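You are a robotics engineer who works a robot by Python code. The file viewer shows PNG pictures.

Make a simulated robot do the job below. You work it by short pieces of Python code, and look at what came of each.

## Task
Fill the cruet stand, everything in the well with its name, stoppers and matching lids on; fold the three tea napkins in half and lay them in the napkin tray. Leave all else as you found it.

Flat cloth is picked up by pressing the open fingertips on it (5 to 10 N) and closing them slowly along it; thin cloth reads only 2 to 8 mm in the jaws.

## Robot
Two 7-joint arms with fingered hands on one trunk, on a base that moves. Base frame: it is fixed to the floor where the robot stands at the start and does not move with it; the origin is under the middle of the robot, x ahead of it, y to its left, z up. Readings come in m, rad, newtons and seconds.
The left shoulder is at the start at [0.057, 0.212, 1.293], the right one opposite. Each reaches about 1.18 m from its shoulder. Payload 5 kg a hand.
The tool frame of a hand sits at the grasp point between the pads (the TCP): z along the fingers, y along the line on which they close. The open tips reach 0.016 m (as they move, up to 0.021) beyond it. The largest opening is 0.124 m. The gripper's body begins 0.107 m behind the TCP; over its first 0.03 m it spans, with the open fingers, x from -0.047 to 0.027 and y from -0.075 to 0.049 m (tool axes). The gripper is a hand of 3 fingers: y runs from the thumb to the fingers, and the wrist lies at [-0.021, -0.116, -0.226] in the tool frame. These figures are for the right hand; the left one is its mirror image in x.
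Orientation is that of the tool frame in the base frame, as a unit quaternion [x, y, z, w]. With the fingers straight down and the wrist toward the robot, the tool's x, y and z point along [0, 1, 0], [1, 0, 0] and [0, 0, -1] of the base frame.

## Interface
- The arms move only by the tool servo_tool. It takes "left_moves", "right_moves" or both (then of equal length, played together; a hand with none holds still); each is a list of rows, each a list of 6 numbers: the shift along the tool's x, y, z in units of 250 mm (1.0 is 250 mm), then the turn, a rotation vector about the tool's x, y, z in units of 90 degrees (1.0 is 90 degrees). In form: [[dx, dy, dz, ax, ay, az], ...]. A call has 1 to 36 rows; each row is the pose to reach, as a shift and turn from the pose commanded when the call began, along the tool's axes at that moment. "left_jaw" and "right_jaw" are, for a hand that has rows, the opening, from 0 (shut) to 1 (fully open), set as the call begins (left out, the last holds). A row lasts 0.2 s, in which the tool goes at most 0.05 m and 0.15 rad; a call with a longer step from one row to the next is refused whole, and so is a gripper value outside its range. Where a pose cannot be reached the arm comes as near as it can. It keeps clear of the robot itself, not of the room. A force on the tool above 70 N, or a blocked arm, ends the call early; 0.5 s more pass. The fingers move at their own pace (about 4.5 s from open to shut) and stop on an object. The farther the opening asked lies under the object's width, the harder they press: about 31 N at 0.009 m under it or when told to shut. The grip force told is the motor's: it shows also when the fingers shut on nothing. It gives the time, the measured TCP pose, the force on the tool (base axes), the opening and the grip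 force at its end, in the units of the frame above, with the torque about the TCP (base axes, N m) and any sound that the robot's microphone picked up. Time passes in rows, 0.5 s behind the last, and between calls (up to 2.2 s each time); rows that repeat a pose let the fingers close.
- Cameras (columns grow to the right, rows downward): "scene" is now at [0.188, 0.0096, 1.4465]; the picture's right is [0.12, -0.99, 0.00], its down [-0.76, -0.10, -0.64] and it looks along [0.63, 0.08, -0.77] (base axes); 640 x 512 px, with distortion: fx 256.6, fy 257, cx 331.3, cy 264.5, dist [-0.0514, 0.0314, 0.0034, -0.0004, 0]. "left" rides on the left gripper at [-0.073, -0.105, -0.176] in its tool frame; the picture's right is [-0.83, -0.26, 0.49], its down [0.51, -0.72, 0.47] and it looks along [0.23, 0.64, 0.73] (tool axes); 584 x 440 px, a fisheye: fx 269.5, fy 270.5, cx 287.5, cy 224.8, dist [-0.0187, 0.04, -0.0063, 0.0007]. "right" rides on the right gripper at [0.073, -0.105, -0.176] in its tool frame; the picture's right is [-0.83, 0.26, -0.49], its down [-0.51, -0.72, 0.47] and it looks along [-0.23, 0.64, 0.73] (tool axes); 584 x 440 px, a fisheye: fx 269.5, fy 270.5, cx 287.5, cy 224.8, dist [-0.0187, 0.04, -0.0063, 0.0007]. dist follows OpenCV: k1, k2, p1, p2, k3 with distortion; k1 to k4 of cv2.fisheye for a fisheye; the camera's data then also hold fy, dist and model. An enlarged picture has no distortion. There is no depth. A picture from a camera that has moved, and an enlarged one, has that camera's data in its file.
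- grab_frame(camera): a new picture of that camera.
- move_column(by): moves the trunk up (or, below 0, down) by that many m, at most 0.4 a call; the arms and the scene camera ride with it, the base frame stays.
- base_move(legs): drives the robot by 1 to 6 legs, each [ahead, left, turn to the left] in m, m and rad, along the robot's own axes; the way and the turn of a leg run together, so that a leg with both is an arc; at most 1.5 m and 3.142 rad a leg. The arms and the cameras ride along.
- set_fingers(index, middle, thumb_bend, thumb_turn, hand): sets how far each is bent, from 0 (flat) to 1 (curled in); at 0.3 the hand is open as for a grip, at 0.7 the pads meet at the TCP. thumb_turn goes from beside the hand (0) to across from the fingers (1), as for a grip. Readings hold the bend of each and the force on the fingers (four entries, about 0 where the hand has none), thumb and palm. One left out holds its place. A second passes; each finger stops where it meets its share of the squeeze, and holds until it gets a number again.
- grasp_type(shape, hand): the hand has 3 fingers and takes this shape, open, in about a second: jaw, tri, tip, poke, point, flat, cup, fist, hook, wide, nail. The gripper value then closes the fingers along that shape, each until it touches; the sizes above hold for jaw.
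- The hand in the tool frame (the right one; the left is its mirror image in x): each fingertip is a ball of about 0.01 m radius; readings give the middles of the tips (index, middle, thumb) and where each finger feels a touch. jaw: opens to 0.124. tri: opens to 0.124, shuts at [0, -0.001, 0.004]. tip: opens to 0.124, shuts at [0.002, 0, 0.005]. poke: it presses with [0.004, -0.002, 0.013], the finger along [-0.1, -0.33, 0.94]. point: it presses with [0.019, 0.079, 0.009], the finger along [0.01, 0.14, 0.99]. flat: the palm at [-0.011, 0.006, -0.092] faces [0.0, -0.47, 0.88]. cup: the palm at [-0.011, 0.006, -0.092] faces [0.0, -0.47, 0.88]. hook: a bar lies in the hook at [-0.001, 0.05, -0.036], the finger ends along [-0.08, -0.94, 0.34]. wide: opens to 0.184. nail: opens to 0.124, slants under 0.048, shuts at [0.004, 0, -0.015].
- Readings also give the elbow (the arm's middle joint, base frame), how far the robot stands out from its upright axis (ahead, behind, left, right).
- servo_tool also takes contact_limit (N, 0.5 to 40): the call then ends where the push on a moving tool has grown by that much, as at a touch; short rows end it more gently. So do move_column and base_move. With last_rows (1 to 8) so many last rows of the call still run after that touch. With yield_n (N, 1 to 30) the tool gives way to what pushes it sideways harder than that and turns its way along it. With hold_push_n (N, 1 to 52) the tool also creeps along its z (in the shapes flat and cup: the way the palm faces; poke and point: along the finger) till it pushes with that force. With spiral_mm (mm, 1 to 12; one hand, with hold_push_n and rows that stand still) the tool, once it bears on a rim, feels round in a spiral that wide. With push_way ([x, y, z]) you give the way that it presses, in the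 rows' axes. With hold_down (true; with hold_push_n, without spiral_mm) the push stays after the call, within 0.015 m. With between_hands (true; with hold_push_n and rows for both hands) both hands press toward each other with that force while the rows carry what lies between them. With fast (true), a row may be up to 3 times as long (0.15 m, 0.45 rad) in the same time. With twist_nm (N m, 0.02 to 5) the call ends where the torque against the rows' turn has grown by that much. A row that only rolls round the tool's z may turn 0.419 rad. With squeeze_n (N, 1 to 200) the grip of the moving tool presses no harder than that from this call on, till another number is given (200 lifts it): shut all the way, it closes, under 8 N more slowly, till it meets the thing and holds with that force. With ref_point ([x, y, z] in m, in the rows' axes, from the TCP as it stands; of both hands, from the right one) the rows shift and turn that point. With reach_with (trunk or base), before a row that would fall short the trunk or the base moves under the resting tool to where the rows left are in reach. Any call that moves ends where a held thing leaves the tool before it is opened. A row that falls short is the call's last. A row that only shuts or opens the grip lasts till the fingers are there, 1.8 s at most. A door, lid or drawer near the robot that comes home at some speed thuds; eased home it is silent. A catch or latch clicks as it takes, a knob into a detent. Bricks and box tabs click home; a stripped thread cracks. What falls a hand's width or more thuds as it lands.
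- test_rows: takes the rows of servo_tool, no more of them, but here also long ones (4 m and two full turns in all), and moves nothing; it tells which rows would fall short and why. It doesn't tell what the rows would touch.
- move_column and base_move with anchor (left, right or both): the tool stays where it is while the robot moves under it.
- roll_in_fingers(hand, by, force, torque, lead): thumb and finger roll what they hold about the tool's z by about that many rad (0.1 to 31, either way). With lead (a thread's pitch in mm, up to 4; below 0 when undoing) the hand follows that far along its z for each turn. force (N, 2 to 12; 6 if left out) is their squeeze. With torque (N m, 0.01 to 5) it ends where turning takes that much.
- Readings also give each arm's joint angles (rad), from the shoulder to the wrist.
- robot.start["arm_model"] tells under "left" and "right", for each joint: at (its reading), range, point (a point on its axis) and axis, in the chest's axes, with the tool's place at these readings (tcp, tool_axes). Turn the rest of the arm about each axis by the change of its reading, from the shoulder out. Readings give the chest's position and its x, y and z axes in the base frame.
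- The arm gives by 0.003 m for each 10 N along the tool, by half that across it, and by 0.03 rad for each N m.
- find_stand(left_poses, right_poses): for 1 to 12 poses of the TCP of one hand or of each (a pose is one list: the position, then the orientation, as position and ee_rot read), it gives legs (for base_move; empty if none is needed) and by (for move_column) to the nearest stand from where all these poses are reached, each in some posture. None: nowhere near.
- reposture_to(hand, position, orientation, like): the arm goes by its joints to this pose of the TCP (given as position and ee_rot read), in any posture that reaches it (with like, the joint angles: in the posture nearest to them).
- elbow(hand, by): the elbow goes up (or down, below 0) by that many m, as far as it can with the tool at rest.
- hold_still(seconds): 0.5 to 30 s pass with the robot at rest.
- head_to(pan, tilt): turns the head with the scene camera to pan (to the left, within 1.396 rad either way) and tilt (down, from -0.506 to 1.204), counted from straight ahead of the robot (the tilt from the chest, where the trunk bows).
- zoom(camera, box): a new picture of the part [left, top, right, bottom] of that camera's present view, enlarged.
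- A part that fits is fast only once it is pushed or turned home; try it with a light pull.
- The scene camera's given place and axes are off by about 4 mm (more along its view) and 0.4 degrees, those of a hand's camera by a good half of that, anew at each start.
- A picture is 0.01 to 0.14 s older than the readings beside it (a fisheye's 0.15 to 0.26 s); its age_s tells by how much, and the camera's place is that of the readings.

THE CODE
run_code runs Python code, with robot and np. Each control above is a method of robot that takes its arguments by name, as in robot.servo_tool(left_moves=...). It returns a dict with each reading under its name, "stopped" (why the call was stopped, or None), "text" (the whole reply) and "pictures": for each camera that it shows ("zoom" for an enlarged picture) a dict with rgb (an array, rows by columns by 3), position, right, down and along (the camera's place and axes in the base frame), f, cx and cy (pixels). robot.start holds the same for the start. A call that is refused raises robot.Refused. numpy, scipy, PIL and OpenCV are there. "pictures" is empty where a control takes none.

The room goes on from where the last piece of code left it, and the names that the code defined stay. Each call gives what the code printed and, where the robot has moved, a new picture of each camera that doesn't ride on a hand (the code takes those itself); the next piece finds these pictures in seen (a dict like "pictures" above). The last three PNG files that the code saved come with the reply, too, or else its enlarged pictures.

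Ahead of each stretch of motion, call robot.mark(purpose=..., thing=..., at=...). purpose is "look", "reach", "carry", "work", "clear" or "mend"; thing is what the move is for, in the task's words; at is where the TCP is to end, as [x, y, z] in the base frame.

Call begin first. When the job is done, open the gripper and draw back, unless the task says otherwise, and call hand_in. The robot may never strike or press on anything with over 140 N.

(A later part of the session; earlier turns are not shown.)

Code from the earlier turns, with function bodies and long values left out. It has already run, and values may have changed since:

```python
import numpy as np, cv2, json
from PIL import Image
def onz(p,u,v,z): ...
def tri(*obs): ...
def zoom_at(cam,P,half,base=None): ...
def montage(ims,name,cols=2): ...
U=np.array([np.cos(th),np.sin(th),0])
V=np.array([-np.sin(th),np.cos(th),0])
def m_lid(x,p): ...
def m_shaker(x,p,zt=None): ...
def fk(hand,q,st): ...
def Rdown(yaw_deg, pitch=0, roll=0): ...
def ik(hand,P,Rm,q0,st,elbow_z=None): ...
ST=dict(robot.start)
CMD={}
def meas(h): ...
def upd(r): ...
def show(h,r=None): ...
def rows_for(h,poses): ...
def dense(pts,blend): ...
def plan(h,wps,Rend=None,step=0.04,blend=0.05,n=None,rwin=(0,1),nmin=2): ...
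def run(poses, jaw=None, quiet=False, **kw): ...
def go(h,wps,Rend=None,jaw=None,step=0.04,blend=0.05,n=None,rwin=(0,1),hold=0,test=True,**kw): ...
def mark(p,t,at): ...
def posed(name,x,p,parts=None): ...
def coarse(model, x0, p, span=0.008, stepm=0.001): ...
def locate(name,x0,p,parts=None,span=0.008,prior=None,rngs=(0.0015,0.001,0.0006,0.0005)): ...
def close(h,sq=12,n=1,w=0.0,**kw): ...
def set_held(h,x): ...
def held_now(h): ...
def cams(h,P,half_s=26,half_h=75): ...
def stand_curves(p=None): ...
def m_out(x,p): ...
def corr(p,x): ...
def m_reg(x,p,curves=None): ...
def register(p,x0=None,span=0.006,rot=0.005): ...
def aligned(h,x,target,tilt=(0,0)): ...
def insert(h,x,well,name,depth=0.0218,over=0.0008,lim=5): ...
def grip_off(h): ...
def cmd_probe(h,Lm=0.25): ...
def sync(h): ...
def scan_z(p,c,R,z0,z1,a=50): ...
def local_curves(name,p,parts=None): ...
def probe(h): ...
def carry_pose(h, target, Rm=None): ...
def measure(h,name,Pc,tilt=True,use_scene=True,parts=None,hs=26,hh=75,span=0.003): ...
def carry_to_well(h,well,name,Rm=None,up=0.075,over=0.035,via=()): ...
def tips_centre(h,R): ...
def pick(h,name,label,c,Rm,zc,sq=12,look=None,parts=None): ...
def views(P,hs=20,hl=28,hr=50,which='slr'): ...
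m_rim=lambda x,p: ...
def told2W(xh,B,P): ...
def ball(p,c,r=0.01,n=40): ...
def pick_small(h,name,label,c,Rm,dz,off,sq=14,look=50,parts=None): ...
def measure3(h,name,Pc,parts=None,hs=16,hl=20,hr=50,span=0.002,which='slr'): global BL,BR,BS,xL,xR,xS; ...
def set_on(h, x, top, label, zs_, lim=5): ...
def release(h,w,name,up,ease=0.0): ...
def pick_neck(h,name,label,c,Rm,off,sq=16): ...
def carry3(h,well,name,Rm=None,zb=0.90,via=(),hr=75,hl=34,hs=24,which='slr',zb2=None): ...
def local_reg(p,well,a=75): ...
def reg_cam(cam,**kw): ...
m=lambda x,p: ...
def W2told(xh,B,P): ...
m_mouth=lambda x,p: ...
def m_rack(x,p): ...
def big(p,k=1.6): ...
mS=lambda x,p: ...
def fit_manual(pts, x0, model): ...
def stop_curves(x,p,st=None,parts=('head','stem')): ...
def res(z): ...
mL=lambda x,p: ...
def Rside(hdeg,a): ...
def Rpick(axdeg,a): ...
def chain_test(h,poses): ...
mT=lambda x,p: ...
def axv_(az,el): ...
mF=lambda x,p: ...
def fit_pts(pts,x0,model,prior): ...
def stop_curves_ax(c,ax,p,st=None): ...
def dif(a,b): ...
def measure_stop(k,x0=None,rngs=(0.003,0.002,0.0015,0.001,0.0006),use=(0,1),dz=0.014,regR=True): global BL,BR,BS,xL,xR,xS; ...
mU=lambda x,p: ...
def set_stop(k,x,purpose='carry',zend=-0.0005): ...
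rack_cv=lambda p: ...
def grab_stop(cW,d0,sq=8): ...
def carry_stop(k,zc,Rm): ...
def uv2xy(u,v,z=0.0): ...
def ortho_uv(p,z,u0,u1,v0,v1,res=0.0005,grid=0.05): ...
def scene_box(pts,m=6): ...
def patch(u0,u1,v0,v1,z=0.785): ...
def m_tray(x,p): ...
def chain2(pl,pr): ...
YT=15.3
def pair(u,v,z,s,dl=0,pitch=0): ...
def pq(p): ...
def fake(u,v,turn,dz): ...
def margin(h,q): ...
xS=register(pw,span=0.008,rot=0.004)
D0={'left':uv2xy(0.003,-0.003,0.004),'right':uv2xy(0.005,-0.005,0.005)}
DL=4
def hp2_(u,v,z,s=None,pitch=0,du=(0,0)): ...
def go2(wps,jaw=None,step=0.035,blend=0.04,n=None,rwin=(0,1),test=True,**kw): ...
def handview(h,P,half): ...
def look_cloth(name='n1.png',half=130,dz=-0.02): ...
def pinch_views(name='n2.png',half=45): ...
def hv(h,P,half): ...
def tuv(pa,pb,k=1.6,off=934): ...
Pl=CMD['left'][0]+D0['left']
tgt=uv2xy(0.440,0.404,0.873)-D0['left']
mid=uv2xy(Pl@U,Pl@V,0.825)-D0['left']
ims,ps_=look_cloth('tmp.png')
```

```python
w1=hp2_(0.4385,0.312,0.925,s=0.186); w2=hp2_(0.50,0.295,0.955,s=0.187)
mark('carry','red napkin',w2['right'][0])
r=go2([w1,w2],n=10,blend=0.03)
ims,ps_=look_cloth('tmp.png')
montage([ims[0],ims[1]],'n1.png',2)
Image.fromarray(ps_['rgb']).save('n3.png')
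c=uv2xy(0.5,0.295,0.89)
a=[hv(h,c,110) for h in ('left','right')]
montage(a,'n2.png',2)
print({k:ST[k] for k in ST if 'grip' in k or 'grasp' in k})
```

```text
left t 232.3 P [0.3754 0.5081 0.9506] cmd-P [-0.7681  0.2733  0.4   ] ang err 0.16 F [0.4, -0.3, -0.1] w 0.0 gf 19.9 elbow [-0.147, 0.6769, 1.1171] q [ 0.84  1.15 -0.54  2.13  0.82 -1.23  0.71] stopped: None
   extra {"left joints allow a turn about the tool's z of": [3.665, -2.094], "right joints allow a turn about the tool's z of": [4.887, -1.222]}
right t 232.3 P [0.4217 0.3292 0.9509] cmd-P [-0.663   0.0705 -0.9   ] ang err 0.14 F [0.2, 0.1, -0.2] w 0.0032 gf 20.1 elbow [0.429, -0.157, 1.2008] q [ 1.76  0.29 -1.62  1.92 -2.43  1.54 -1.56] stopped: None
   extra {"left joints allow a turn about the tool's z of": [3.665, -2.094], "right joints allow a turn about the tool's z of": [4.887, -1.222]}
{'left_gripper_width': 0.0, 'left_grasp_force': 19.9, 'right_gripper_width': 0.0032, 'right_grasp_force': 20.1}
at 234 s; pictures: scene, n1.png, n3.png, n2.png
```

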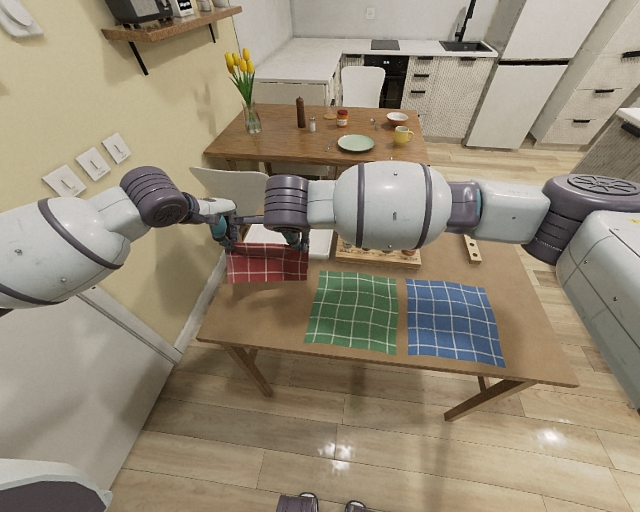

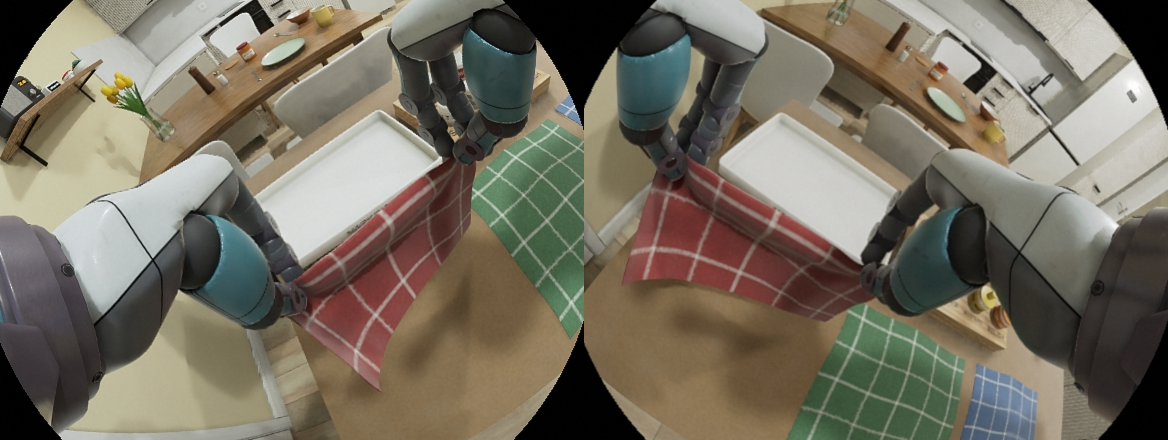

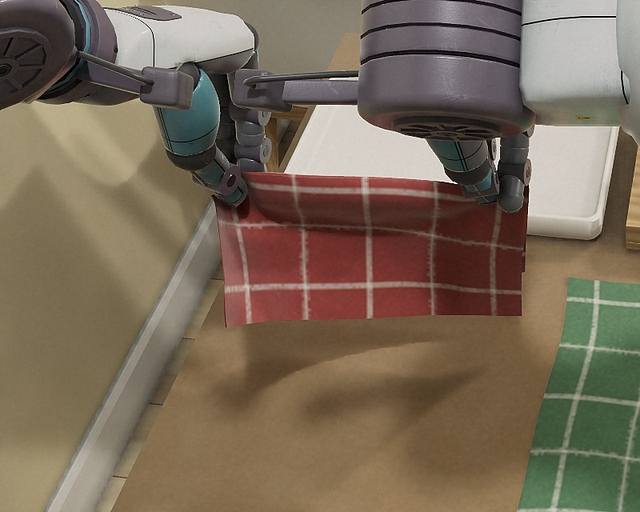

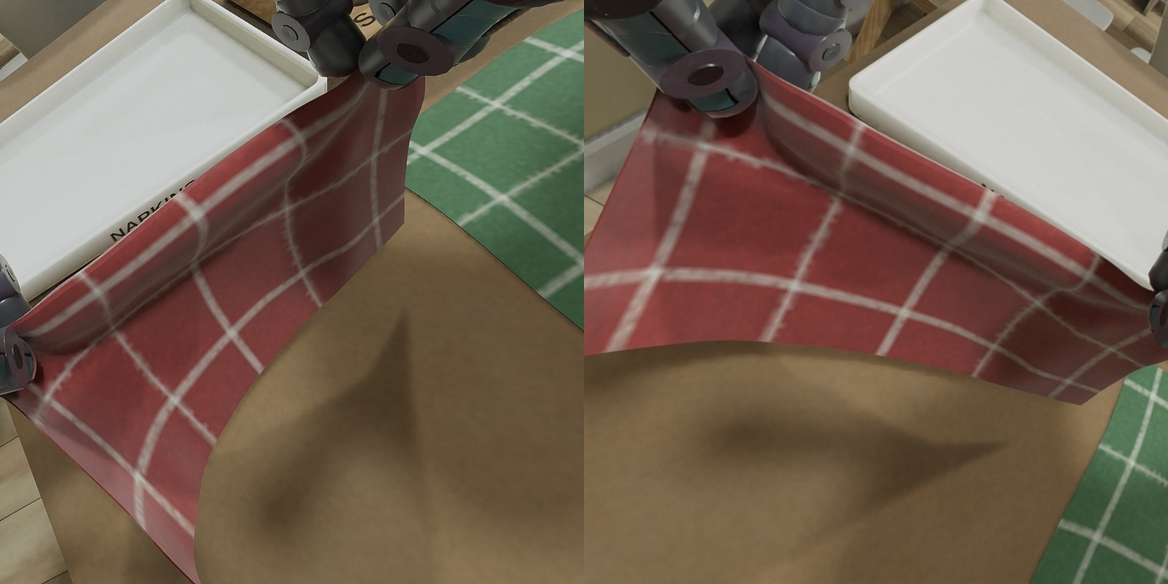

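```python
L=corr(ims[0],np.r_[D0['left'],0,0,0]); Rr=corr(ims[1],np.r_[D0['right'],0,0,0])
def uvz(X): X=np.array(X); return np.round([X@U,X@V,X[2]],4)
X,e=tri((ps_,226,326),(L,380,390),(Rr,38,284)); print('BL',uvz(X),e)
X,e=tri((ps_,521,315),(L,470,228),(Rr,245,322),(a[0],403,228),(a[1],1081-584,404)); print('BR',uvz(X),e)
X,e=tri((ps_,370,317),(a[0],262,373),(a[1],877-584,353)); print('BM',uvz(X),e)
X,e=tri((ps_,366,193),(a[0],197,216),(a[1],978-584,213)); print('mid stripe crossing',uvz(X),e)
X,e=tri((ps_,369,287),(a[0],232,335),(a[1],905-584,314)); print('low stripe crossing',uvz(X),e)
for h in ('left','right'): print(h,uvz(meas(h)[0]+D0[h]))
z1=corr(zoom_at('scene',uv2xy(0.5,0.18,0.89),22),xS)
z2=corr(zoom_at('scene',uv2xy(0.5,0.41,0.89),26),xS)
montage([z2,z1],'n2.png',2)
```

```text
BL [0.3931 0.3694 0.9105] [0.0009, 0.0021, 0.0019]
BR [0.5008 0.1875 0.8071] [0.0029, 0.0042, 0.0063, 0.0025, 0.0026]
BM [0.4622 0.3031 0.8356] [0.0007, 0.0008, 0.0004]
mid stripe crossing [0.4995 0.2941 0.9429] [0.0016, 0.001, 0.0021]
low stripe crossing [0.4808 0.3044 0.8513] [0.001, 0.0005, 0.0016]
left [0.5007 0.388  0.9546]
right [0.5006 0.2013 0.9559]
at 237 s; pictures: n2.png
```

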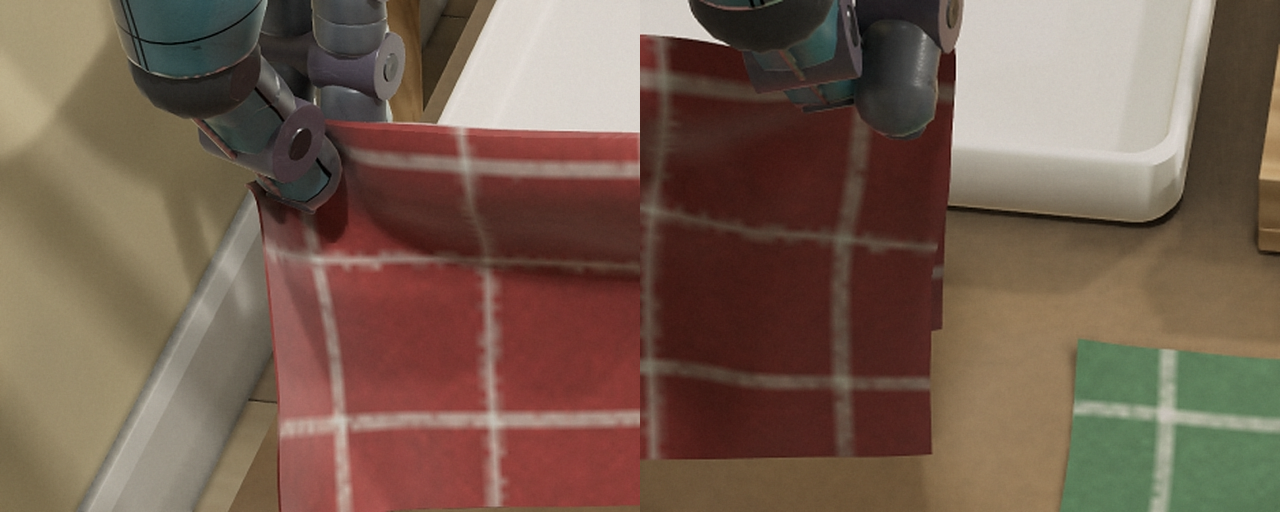

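```python
wps=[hp2_(0.58,0.292,0.927,s=0.187),hp2_(0.63,0.291,0.908,s=0.187),hp2_(0.69,0.291,0.872,s=0.187),hp2_(0.738,0.291,0.834,s=0.187)]
mark('carry','red napkin',wps[-1]['right'][0])
r=go2(wps,n=16,blend=0.03)
def look_tray(tag=''):
    ims=[corr(robot.grab_frame(camera=h)['pictures'][h],np.r_[D0[h],0,0,0]) for h in ('left','right')]
    c=uv2xy(0.68,0.29,0.80)
    a=[hv(h,c,130) for h in ('left','right')]
    ps_=patch(0.58,0.80,0.13,0.45,0.80)
    montage(ims,'n1.png',2); montage(a,'n2.png',2); Image.fromarray(ps_['rgb']).save('n3.png')
    return ims,a,ps_
ims,a,ps_=look_tray()
```

```text
left t 240.9 P [0.6057 0.5673 0.8301] cmd-P [-0.4479  0.0169 -0.1   ] ang err 0.31 F [0.7, -0.7, -0.1] w 0.0 gf 20.1 elbow [0.0461, 0.5821, 1.035] q [ 1.14  0.69 -0.71  1.36  0.73 -1.05  0.34] stopped: None
   extra {"left joints allow a turn about the tool's z of": [1.571, -1.047], "right joints allow a turn about the tool's z of": [1.222, -0.698]}
right t 240.9 P [0.6522 0.3878 0.8294] cmd-P [-0.5428  0.4141 -0.4   ] ang err 0.14 F [0.1, 0.4, -0.3] w 0.0032 gf 19.6 elbow [0.408, -0.0759, 1.1598] q [ 1.67  0.12 -1.66  1.13 -2.39  1.04 -1.93] stopped: None
   extra {"left joints allow a turn about the tool's z of": [1.571, -1.047], "right joints allow a turn about the tool's z of": [1.222, -0.698]}
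at 242 s; pictures: scene, n1.png, n2.png, n3.png
```

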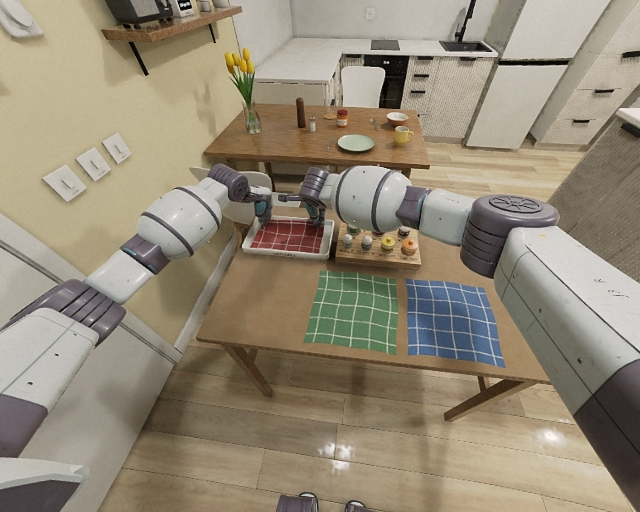

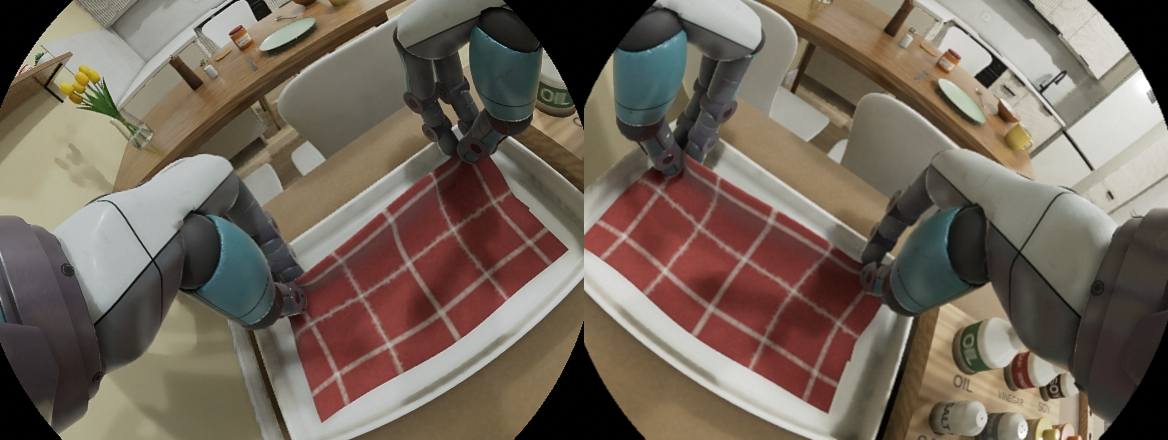

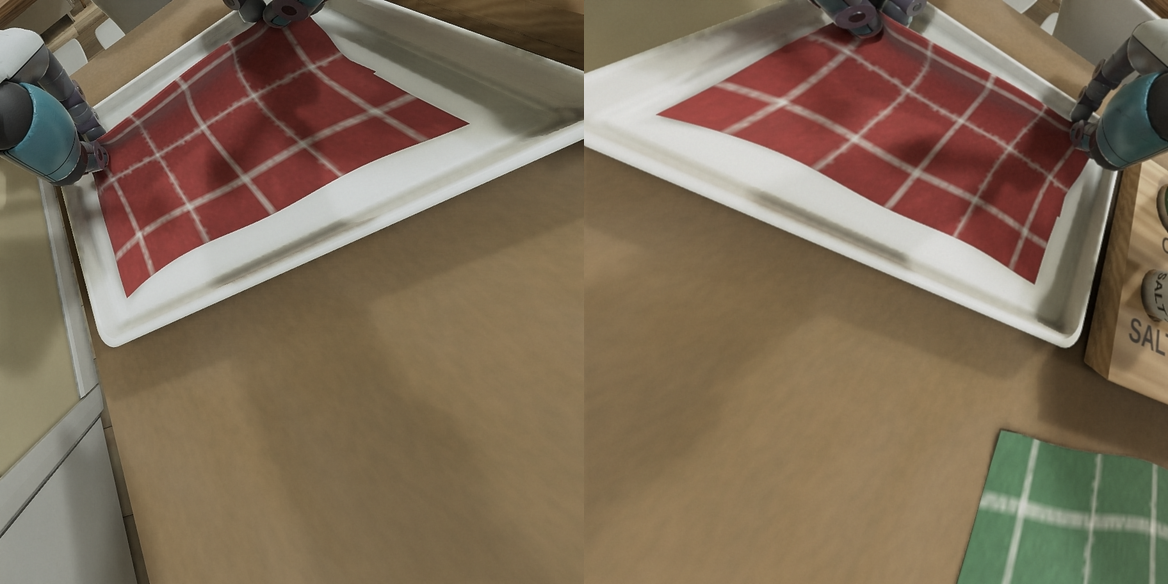

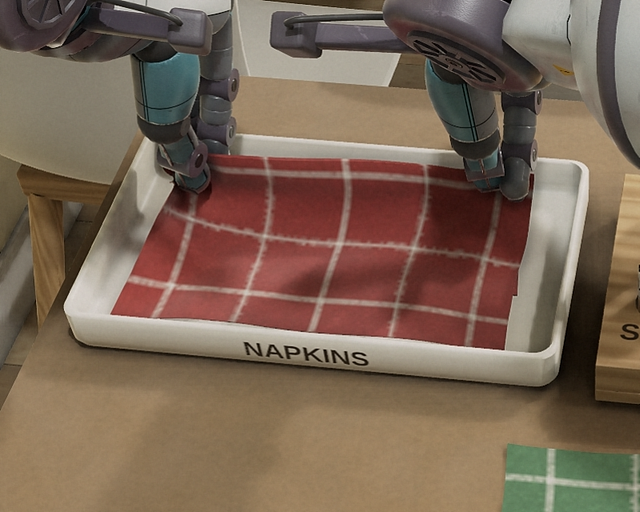

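```python
print('top BR',uvz(onz(a[0],468,124,0.791)),uvz(onz(a[1],1034-584,283,0.791)),uvz(tri((a[0],468,124),(a[1],1034-584,283))[0]))
print('bot BR',uvz(onz(a[0],376,71,0.790)),uvz(onz(a[1],1061-584,218,0.790)),uvz(onz(ps_,517,296,0.79)))
print('top BL',uvz(tri((a[0],127,297),(a[1],657-584,114),(ps_,110,314))[0]))
print('top BM',uvz(tri((a[0],274,212),(a[1],886-584,208))[0]))
o=[ortho_uv(p,0.791,0.58,0.80,0.12,0.46,res=0.0005) for p in (ims[0],ims[1],ps_)]
montage(o,'n1.png',2)
b=[hv('left',uv2xy(0.67,0.17,0.79),45),hv('right',uv2xy(0.67,0.17,0.79),50),hv('left',uv2xy(0.66,0.41,0.79),70),hv('right',uv2xy(0.66,0.41,0.79),45)]
montage(b,'n2.png',2)
```

```text
top BR [0.6325 0.1744 0.791 ] [0.6316 0.1742 0.791 ] [0.632  0.174  0.7903]
bot BR [0.6819 0.1725 0.79  ] [0.6812 0.1707 0.79  ] [0.6748 0.1719 0.79  ]
top BL [0.6276 0.4202 0.7926]
top BM [0.6343 0.2941 0.8013]
at 245 s; pictures: n1.png, n2.png
```

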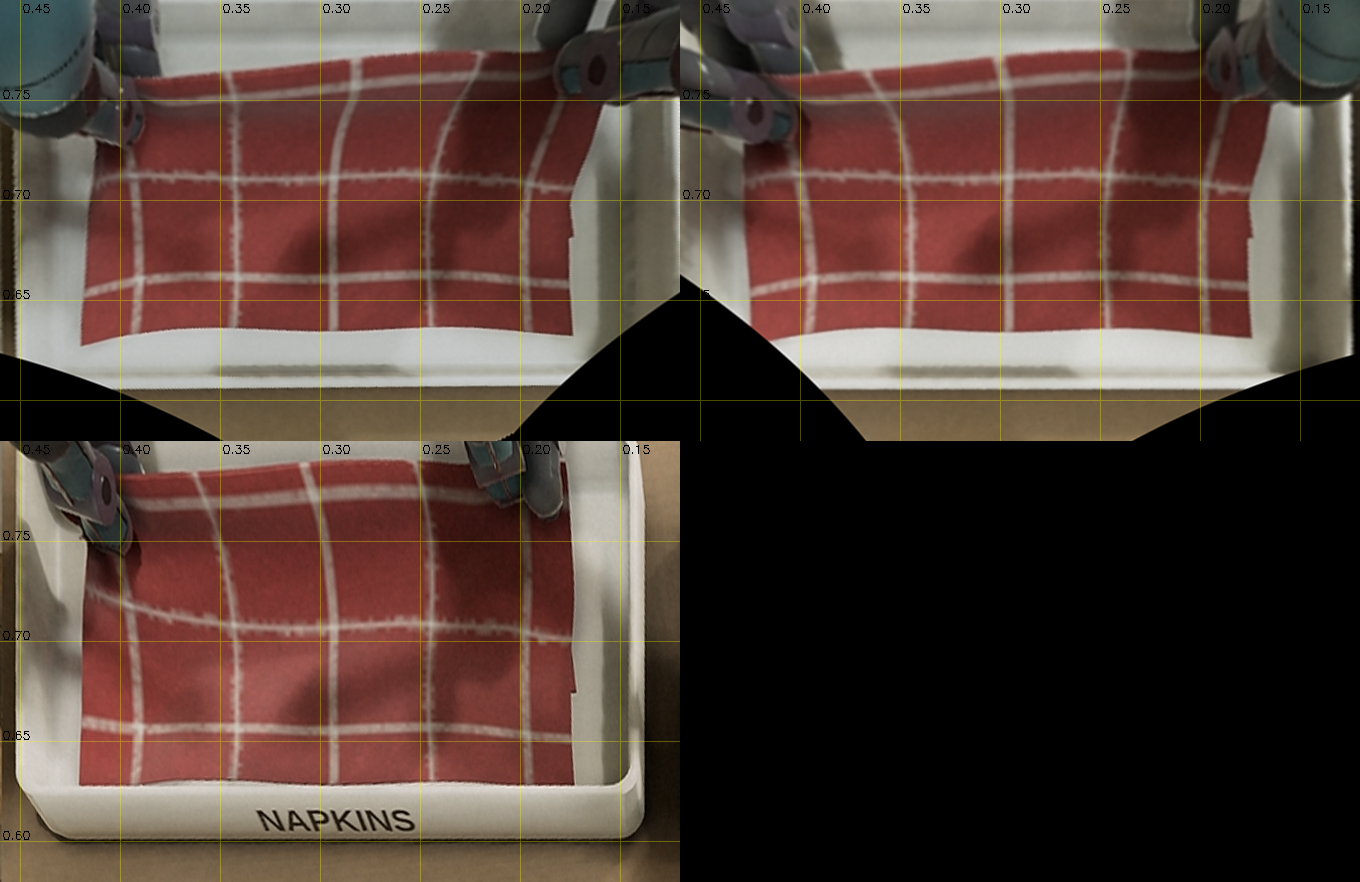

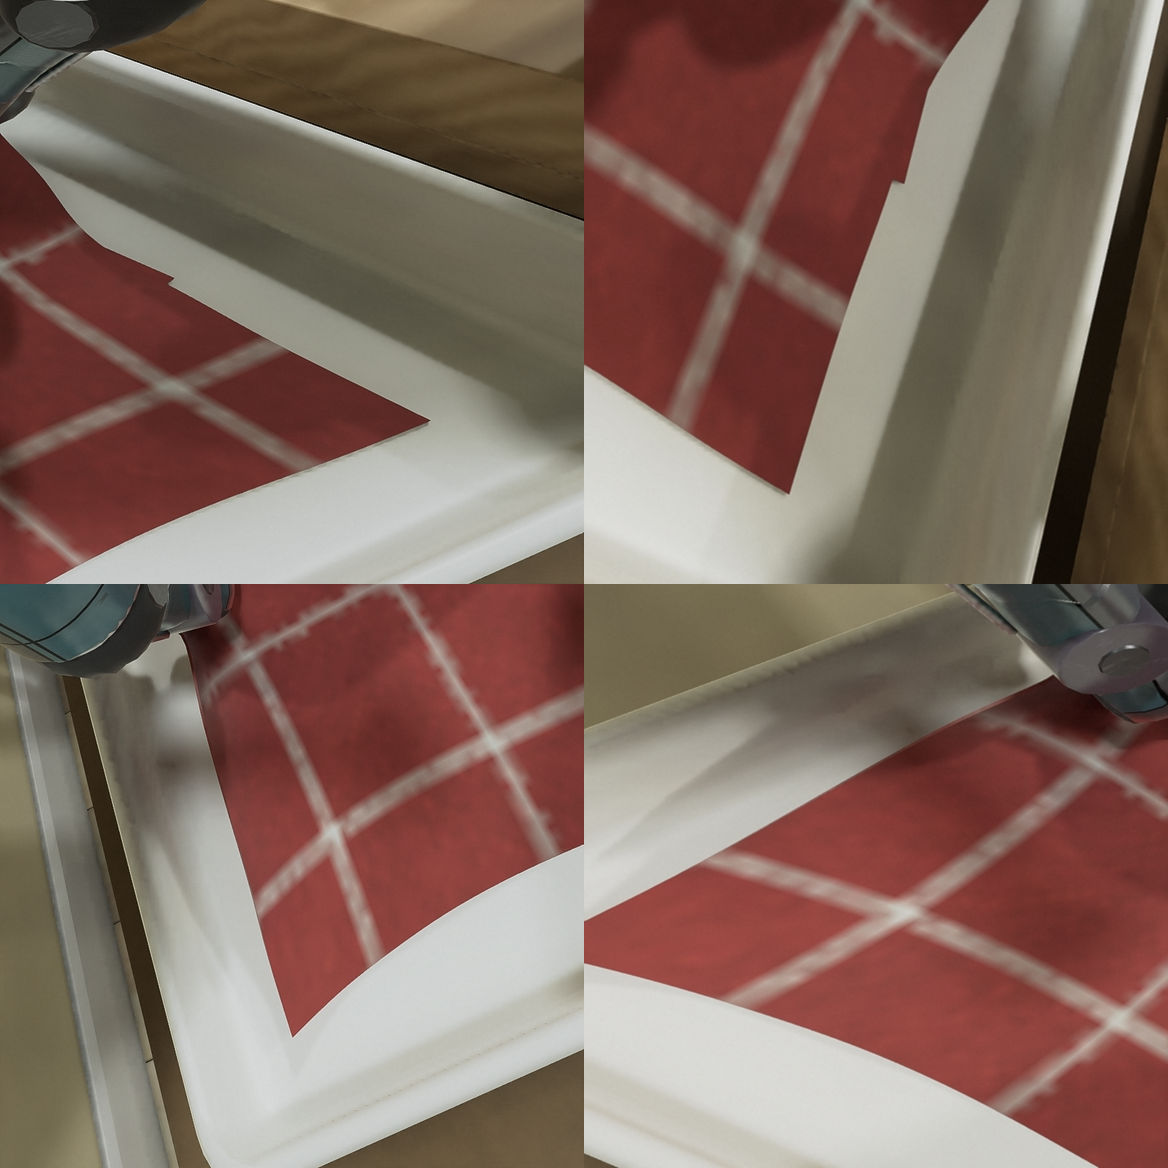

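```python
def avgzoom(cam,P,half,n=4,h=None):
    B=robot.grab_frame(camera=cam)['pictures'][cam]
    zs=[zoom_at(cam,P if cam=='scene' else np.array(P)-D0[cam],half,B) for i in range(n)]
    z=dict(zs[0]); z['rgb']=np.mean([q['rgb'] for q in zs],0).astype(np.uint8)
    return corr(z,xS if cam=='scene' else np.r_[D0[cam],0,0,0])
z1=avgzoom('scene',uv2xy(0.71,0.178,0.805),18)
z2=avgzoom('scene',uv2xy(0.70,0.41,0.805),20)
def gam(im,g=0.6): return (255*(im/255.)**g).astype(np.uint8)
montage([gam(z2['rgb']),gam(z1['rgb'])],'n1.png',2)
z3=avgzoom('left',uv2xy(0.72,0.185,0.81),30); z4=avgzoom('right',uv2xy(0.72,0.405,0.81),30)
z5=avgzoom('right',uv2xy(0.72,0.18,0.81),45); z6=avgzoom('left',uv2xy(0.72,0.41,0.81),45)
montage([gam(z['rgb']) for z in (z3,z4,z5,z6)],'n2.png',2)
for nm,ob in (('crease mid',((a[0],178,79),(a[1],994-584,73),(ps_,346,159))),('mid stripe mid',((a[0],184,91),(a[1],990-584,83),(ps_,348,175))),('2nd stripe mid',((a[0],207,128),(a[1],964-584,119),(ps_,340,243))),('3rd stripe mid',((a[0],245,178),(a[1],918-584,171),(ps_,321,301)))):
    X,e=tri(*ob); print(nm,uvz(X),e)
```

```text
crease mid [0.7415 0.2911 0.8352] [0.0019, 0.0032, 0.0018]
mid stripe mid [0.7373 0.2908 0.8238] [0.0029, 0.0034, 0.0007]
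2nd stripe mid [0.7112 0.2929 0.7891] [0.0028, 0.0036, 0.0017]
3rd stripe mid [0.6617 0.2947 0.7849] [0.002, 0.0016, 0.0012]
at 252 s; pictures: n1.png, n2.png
```

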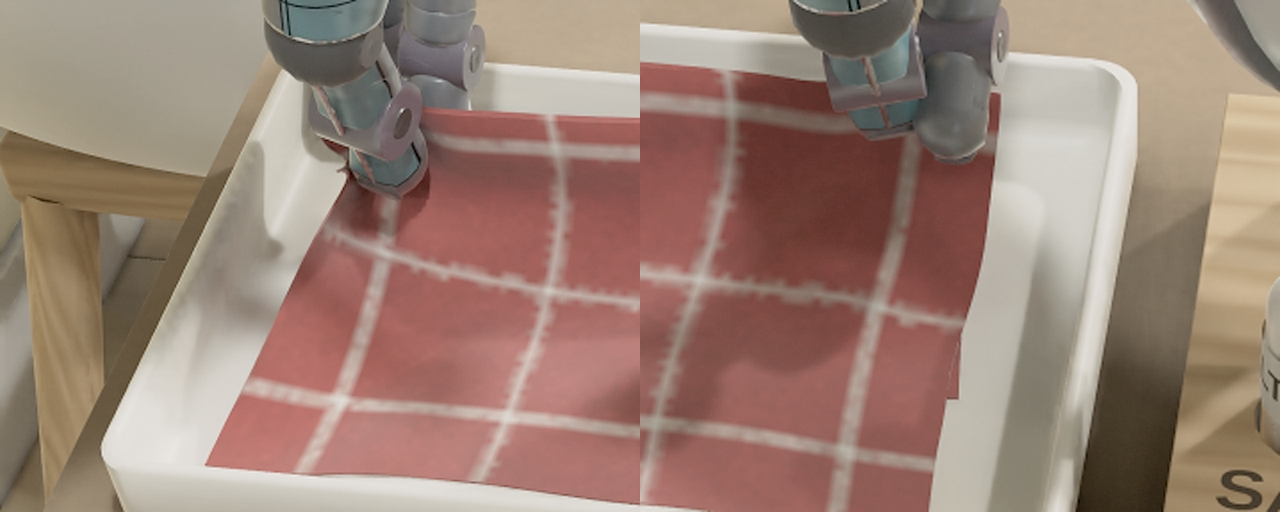

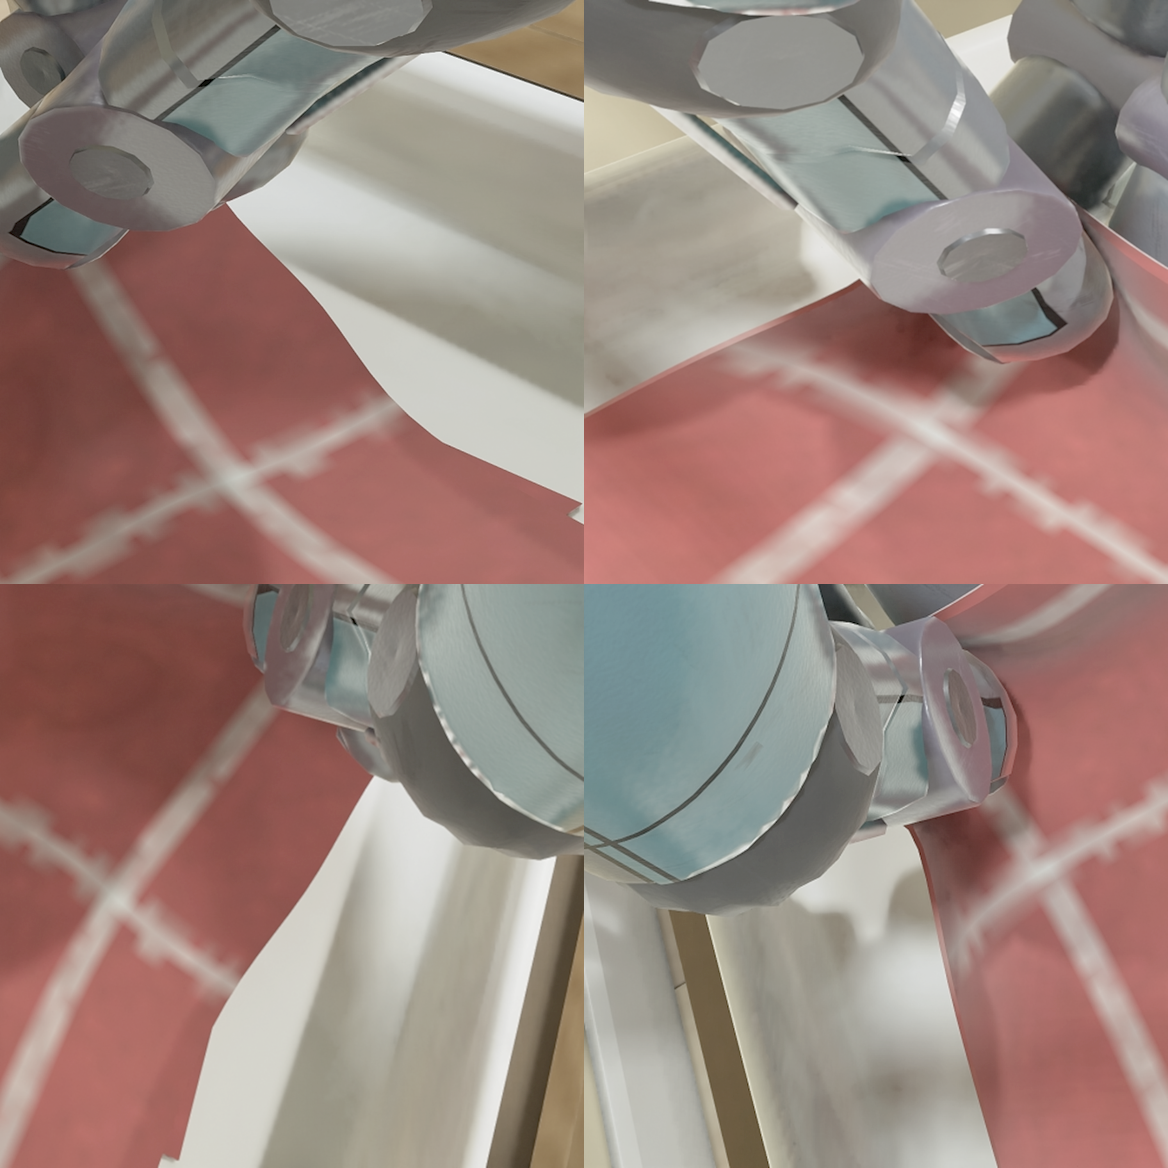

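```python
def hp3(u,v,z,s=0.187,pl=0,pr=0,du=(0,0),dz=(0,0)):
    return {'left':(uv2xy(u+du[0],v+s/2,z+dz[0])-D0['left'],Rdown(YT-DL,pl)),'right':(uv2xy(u+du[1],v-s/2,z+dz[1])-D0['right'],Rdown(YT+DL,pr))}
print(Rdown(YT,-45)[:,2]@U)
for pl,pr in ((-45,-10),(-55,-15),(-60,-20),(-35,-20)):
    seq=[hp3(0.76,0.291,0.90,pl=pl/2,pr=pr/2),hp3(0.80,0.291,0.965,pl=pl,pr=pr),hp3(0.82,0.291,0.93,pl=pl,pr=pr),hp3(0.76,0.291,0.90,pl=pl,pr=pr),hp3(0.70,0.291,0.87,pl=pl,pr=pr/2),hp3(0.65,0.291,0.84,pl=pl*0.7,pr=0)]
    print(pl,pr,chain2([w['left'] for w in seq],[w['right'] for w in seq]))
print(ST['left_fingertips'],ST['right_fingertips'])
print({k:ST[k] for k in ST if 'bend' in k or 'touch' in k})
```

```text
0.7071067811865476
-45 -10 ['every row is in reach']
-55 -15 ['every row is in reach']
-60 -20 ['every row is in reach']
-35 -20 ['every row is in reach']
[[-0.0061, 0.0054, 0.006], [0.0161, 0.0035, 0.0047], [0.0018, -0.0136, 0.0038]] [[0.0081, 0.0207, 0.0023], [-0.0162, -0.0039, 0.0018], [0.0023, 0.0029, -0.0018]]
{'left_bend': [0.7, 0.71, 0.69, 1.0], 'right_bend': [0.64, 0.73, 0.74, 1.0], 'left_touch': [None, None, [-0.0037, -0.019, 0.0167]], 'right_touch': [[0.0132, 0.02, 0.0141], None, None]}
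at 254 s; pictures: scene
```

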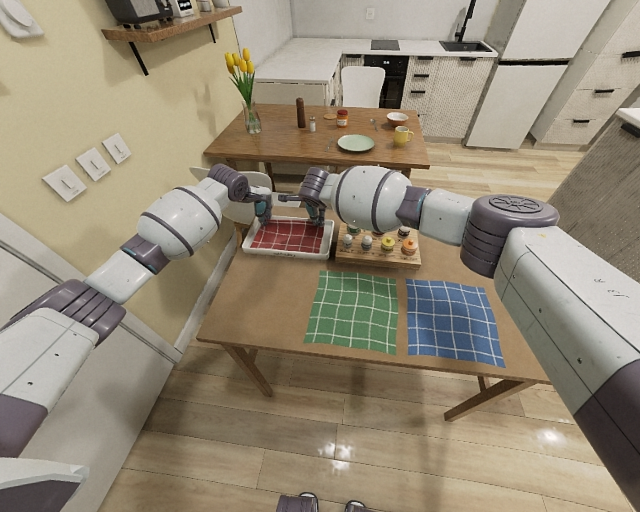

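```python
wps=[hp3(0.748,0.291,0.895,pl=-50,pr=-10,du=(0.003,-0.003)),hp3(0.81,0.291,0.965,pl=-50,pr=-10,du=(0.006,-0.006))]
mark('mend','red napkin',wps[-1]['right'][0])
r=go2(wps,n=12,blend=0.04)
def look_hang(u,v,z):
    ims=[corr(robot.grab_frame(camera=h)['pictures'][h],np.r_[D0[h],0,0,0]) for h in ('left','right')]
    ps_=scene_box([uv2xy(u+a_,v+b_,z_) for a_ in (-0.12,0.06) for b_ in (-0.15,0.15) for z_ in (0.785,z+0.02)])
    montage(ims,'n1.png',2); Image.fromarray(ps_['rgb']).save('n3.png')
    return ims,ps_
ims,ps_=look_hang(0.81,0.29,0.965)
```

```text
left t 257.4 P [0.6804 0.5882 0.9609] cmd-P [ 0.0875 -0.301   0.1   ] ang err 0.26 F [0.7, 0.1, 0.0] w 0.0 gf 19.5 elbow [-0.0028, 0.5321, 0.951] q [ 0.88  0.58 -0.36  1.48  0.06 -0.33  0.61] stopped: None
   extra {"left joints allow a turn about the tool's z of": [3.84, -1.571], "right joints allow a turn about the tool's z of": [1.222, -0.698]}
right t 257.4 P [0.7159 0.4054 0.9607] cmd-P [-0.582   0.2297 -0.7   ] ang err 0.34 F [-0.1, 0.3, -0.3] w 0.0032 gf 20.0 elbow [0.422, -0.0779, 1.2171] q [ 1.8   0.13 -1.61  1.14 -2.45  1.04 -1.93] stopped: None
   extra {"left joints allow a turn about the tool's z of": [3.84, -1.571], "right joints allow a turn about the tool's z of": [1.222, -0.698]}
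at 258 s; pictures: scene, n1.png, n3.png
```

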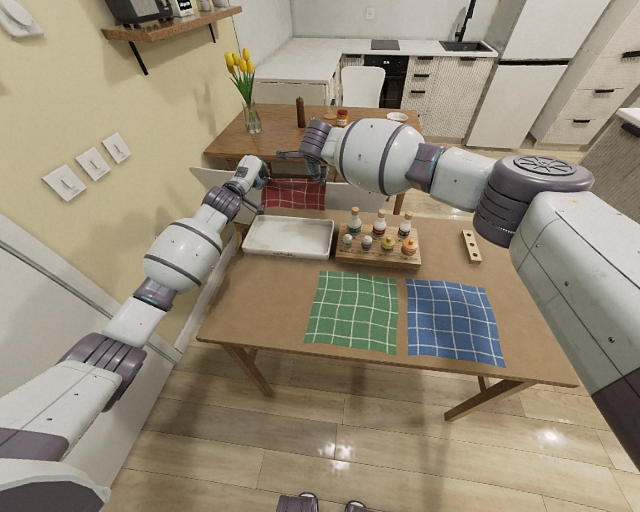

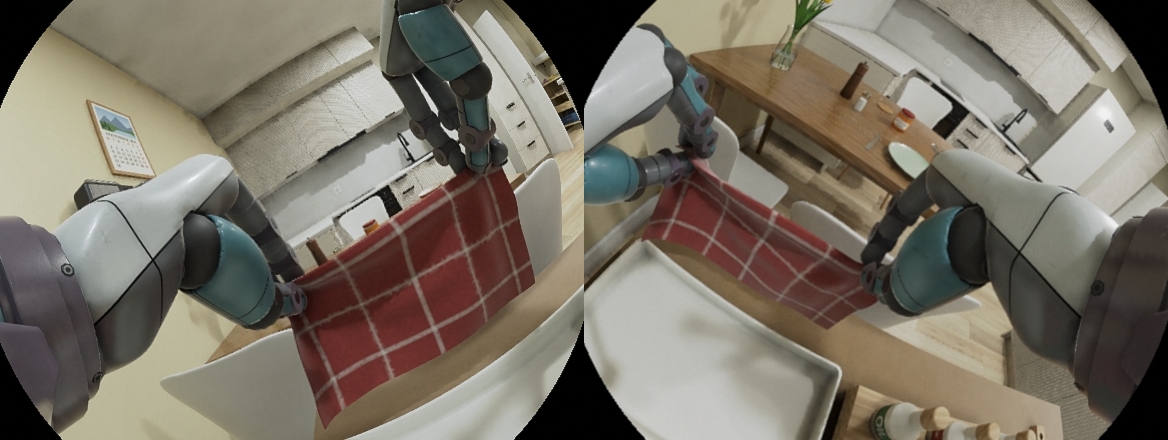

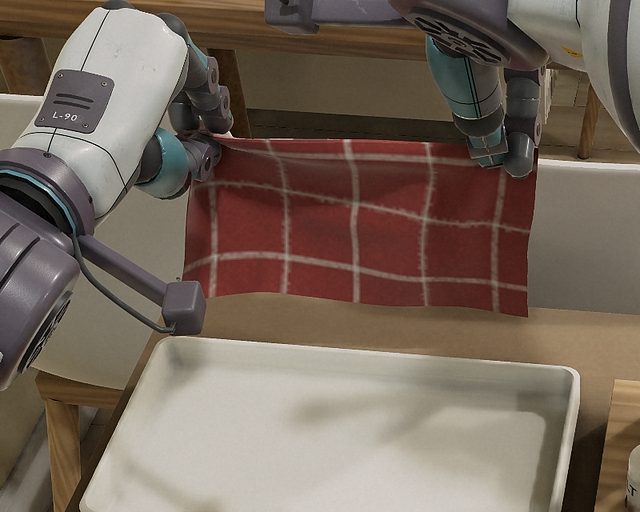

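```python
L,Rr=ims
X,e=tri((L,326,429),(Rr,57,238)); print('BL',uvz(X),e)
X,e=tri((ps_,528,317),(L,535,283),(Rr,244,329)); print('BR',uvz(X),e)
X,e=tri((ps_,357,303),(L,445,352),(Rr,151,278)); print('BM',uvz(X),e)
X,e=tri((ps_,287,295),(L,391,379),(Rr,116,255)); print('B2',uvz(X),e)
X,e=tri((ps_,347,140),(L,392,219),(Rr,194,213)); print('top mid',uvz(X),e)
# clearance of the left camera and wrist along the way back
for pl,u,z in ((-50,0.76,0.90),(-50,0.70,0.87),(-40,0.65,0.845),(-30,0.65,0.84)):
    P,Rm=hp3(u,0.291,z,pl=pl)['left']; P=P+D0['left']
    print(pl,u,z,'cam',uvz(P+Rm@[-0.073,-0.105,-0.176]),'wrist',uvz(P+Rm@[0.021,-0.116,-0.226]),'thumb base',uvz(P+Rm@[0,-0.075,-0.107]),'thumb mid',uvz(P+Rm@[0,-0.06,-0.05]))
b=[hv('right',meas('left')[0]+D0['left']+[-0.02,0,-0.03],70)]
montage(b,'n2.png',1)
```

```text
BL [0.7665 0.4114 0.8534] [0.0036, 0.0036]
BR [0.8213 0.1803 0.8251] [0.0032, 0.0038, 0.0012]
BM [0.8057 0.3012 0.8374] [0.0033, 0.0031, 0.0051]
B2 [0.8017 0.3505 0.8428] [0.0039, 0.002, 0.0034]
top mid [0.8082 0.29   0.9644] [0.0031, 0.001, 0.0023]
-50 0.76 0.9 cam [0.5531 0.3258 0.9327] wrist [0.5144 0.4227 0.9564] thumb base [0.6301 0.3936 0.9113] thumb mid [0.6833 0.3899 0.8862]
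-50 0.7 0.87 cam [0.4931 0.3258 0.9027] wrist [0.4544 0.4227 0.9264] thumb base [0.5701 0.3936 0.8813] thumb mid [0.6233 0.3899 0.8562]
-40 0.65 0.845 cam [0.4518 0.3252 0.9123] wrist [0.4179 0.4218 0.9436] thumb base [0.5241 0.3933 0.8788] thumb mid [0.5721 0.3899 0.8447]
-30 0.65 0.84 cam [0.4664 0.3242 0.9399] wrist [0.4385 0.4203 0.9777] thumb base [0.5318 0.3928 0.8952] thumb mid [0.5732 0.3899 0.8533]
at 260 s; pictures: n2.png
```

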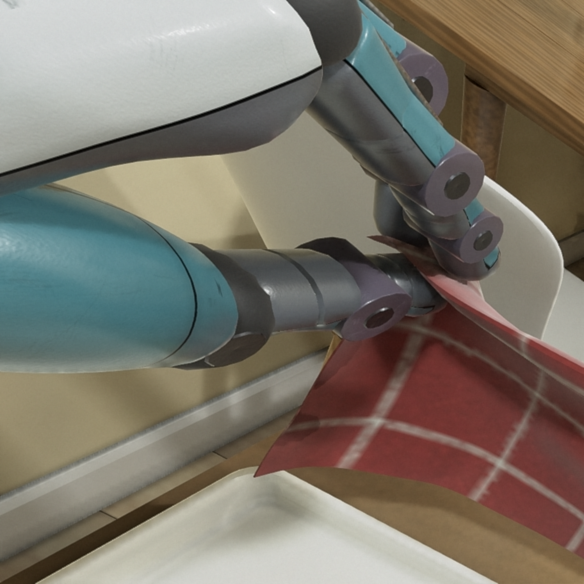

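```python
from scipy.interpolate import PchipInterpolator
def spl2(keys,n,v=0.291,s=0.187):
    # keys: list of (uL,zL,pL,uR,zR,pR[,v[,s]]); first key = now
    K=np.array([list(k)+[v,s][len(k)-6:] for k in keys],float)
    mid=np.c_[(K[:,0]+K[:,3])/2,(K[:,1]+K[:,4])/2,K[:,6]]
    d=np.r_[0,np.cumsum(np.linalg.norm(np.diff(mid,axis=0),axis=1)+1e-5)]; d/=d[-1]
    f=PchipInterpolator(d,K,axis=0)
    w=np.minimum(np.minimum(np.arange(1,n+1),np.arange(n,0,-1))/3.0,1.0); t=np.cumsum(w)/w.sum()
    ps={'left':[],'right':[]}
    for k in f(np.clip(t,0,1)):
        ps['left'].append((uv2xy(k[0],k[6]+k[7]/2,k[1])-D0['left'],Rdown(YT-DL,k[2])))
        ps['right'].append((uv2xy(k[3],k[6]-k[7]/2,k[4])-D0['right'],Rdown(YT+DL,k[5])))
    return ps
keys=[(0.816,0.965,-50,0.804,0.965,-10),(0.842,0.935,-58,0.822,0.945,-10),(0.825,0.905,-58,0.808,0.918,-10),(0.77,0.892,-52,0.755,0.898,-8),(0.71,0.872,-42,0.694,0.872,-4),(0.655,0.840,-32,0.639,0.837,0)]
ps=spl2(keys,18,v=0.289)
t=chain2(ps['left'],ps['right']); print(t)
assert 'every row is in reach' in t[0]
mark('carry','red napkin',ps['right'][-1][0])
r=run(ps)
ims,a,ps_=look_tray()
```

```text
['every row is in reach']
left t 266.9 P [0.5264 0.5437 0.8366] cmd-P [-0.6785 -0.2137 -0.6   ] ang err 0.13 F [1.2, -0.2, -0.2] w 0.0 gf 19.6 elbow [-0.1319, 0.5548, 0.9411] q [ 0.58  0.72 -0.34  1.78  0.17 -0.58  0.63] stopped: None
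   extra {"left joints allow a turn about the tool's z of": [0.524, -1.222], "right joints allow a turn about the tool's z of": [2.094, -0.873]}
right t 266.9 P [0.5569 0.3592 0.8329] cmd-P [-0.2063  0.9615 -0.9   ] ang err 0.27 F [0.3, 0.2, -0.2] w 0.0032 gf 20.0 elbow [0.4138, -0.1299, 1.1507] q [ 1.66  0.23 -1.67  1.48 -2.49  1.21 -1.74] stopped: None
   extra {"left joints allow a turn about the tool's z of": [0.524, -1.222], "right joints allow a turn about the tool's z of": [2.094, -0.873]}
at 268 s; pictures: scene, n1.png, n2.png, n3.png
```

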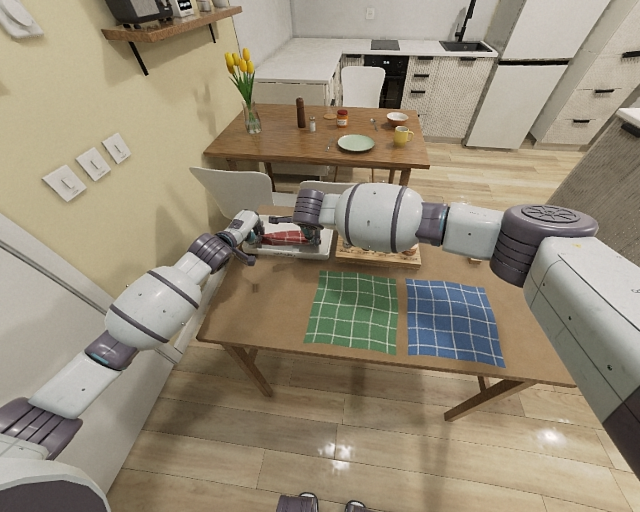

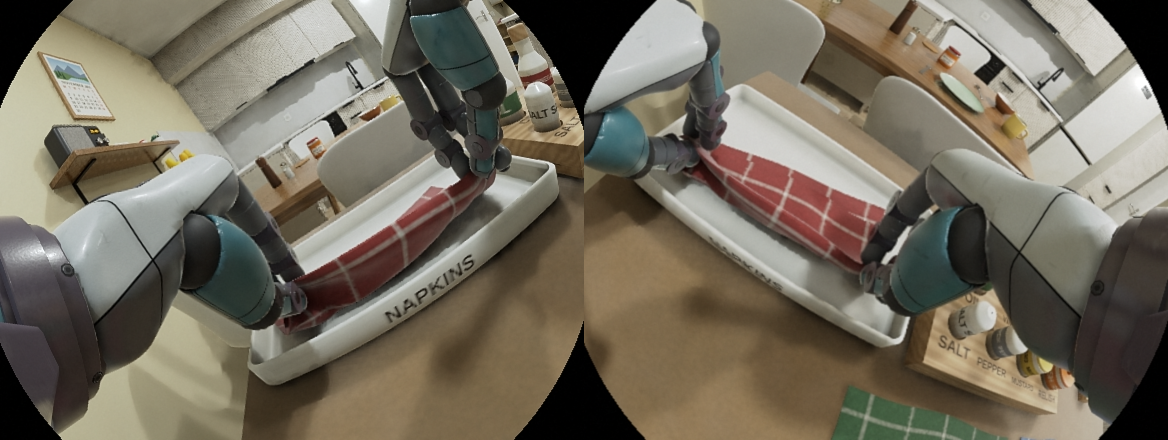

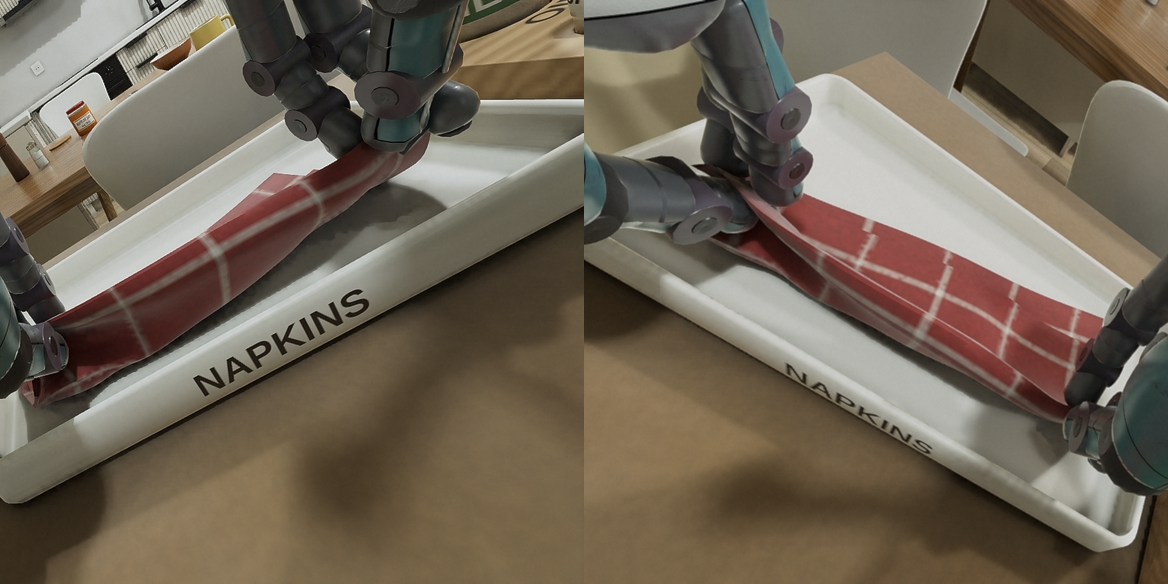

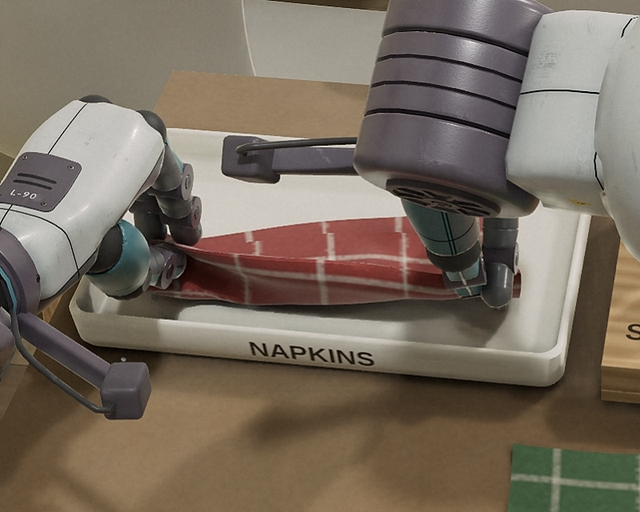

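```python
o=[ortho_uv(p,0.791,0.58,0.80,0.12,0.46,res=0.0005) for p in (ims[1],ps_)]
montage(o,'n1.png',2)
b=[avgzoom('right',uv2xy(0.66,0.40,0.81),45,2),avgzoom('left',uv2xy(0.64,0.41,0.81),50,2),avgzoom('right',uv2xy(0.70,0.27,0.80),70,2),avgzoom('left',uv2xy(0.70,0.20,0.80),50,2)]
montage([gam(z['rgb'],0.75) for z in b],'n2.png',2)
z1=avgzoom('scene',uv2xy(0.68,0.19,0.805),20,2)
z2=avgzoom('scene',uv2xy(0.67,0.38,0.805),20,2)
montage([gam(z2['rgb'],0.75),gam(z1['rgb'],0.75)],'n3.png',2)
```

```text
at 270 s; pictures: n1.png, n2.png, n3.png
```

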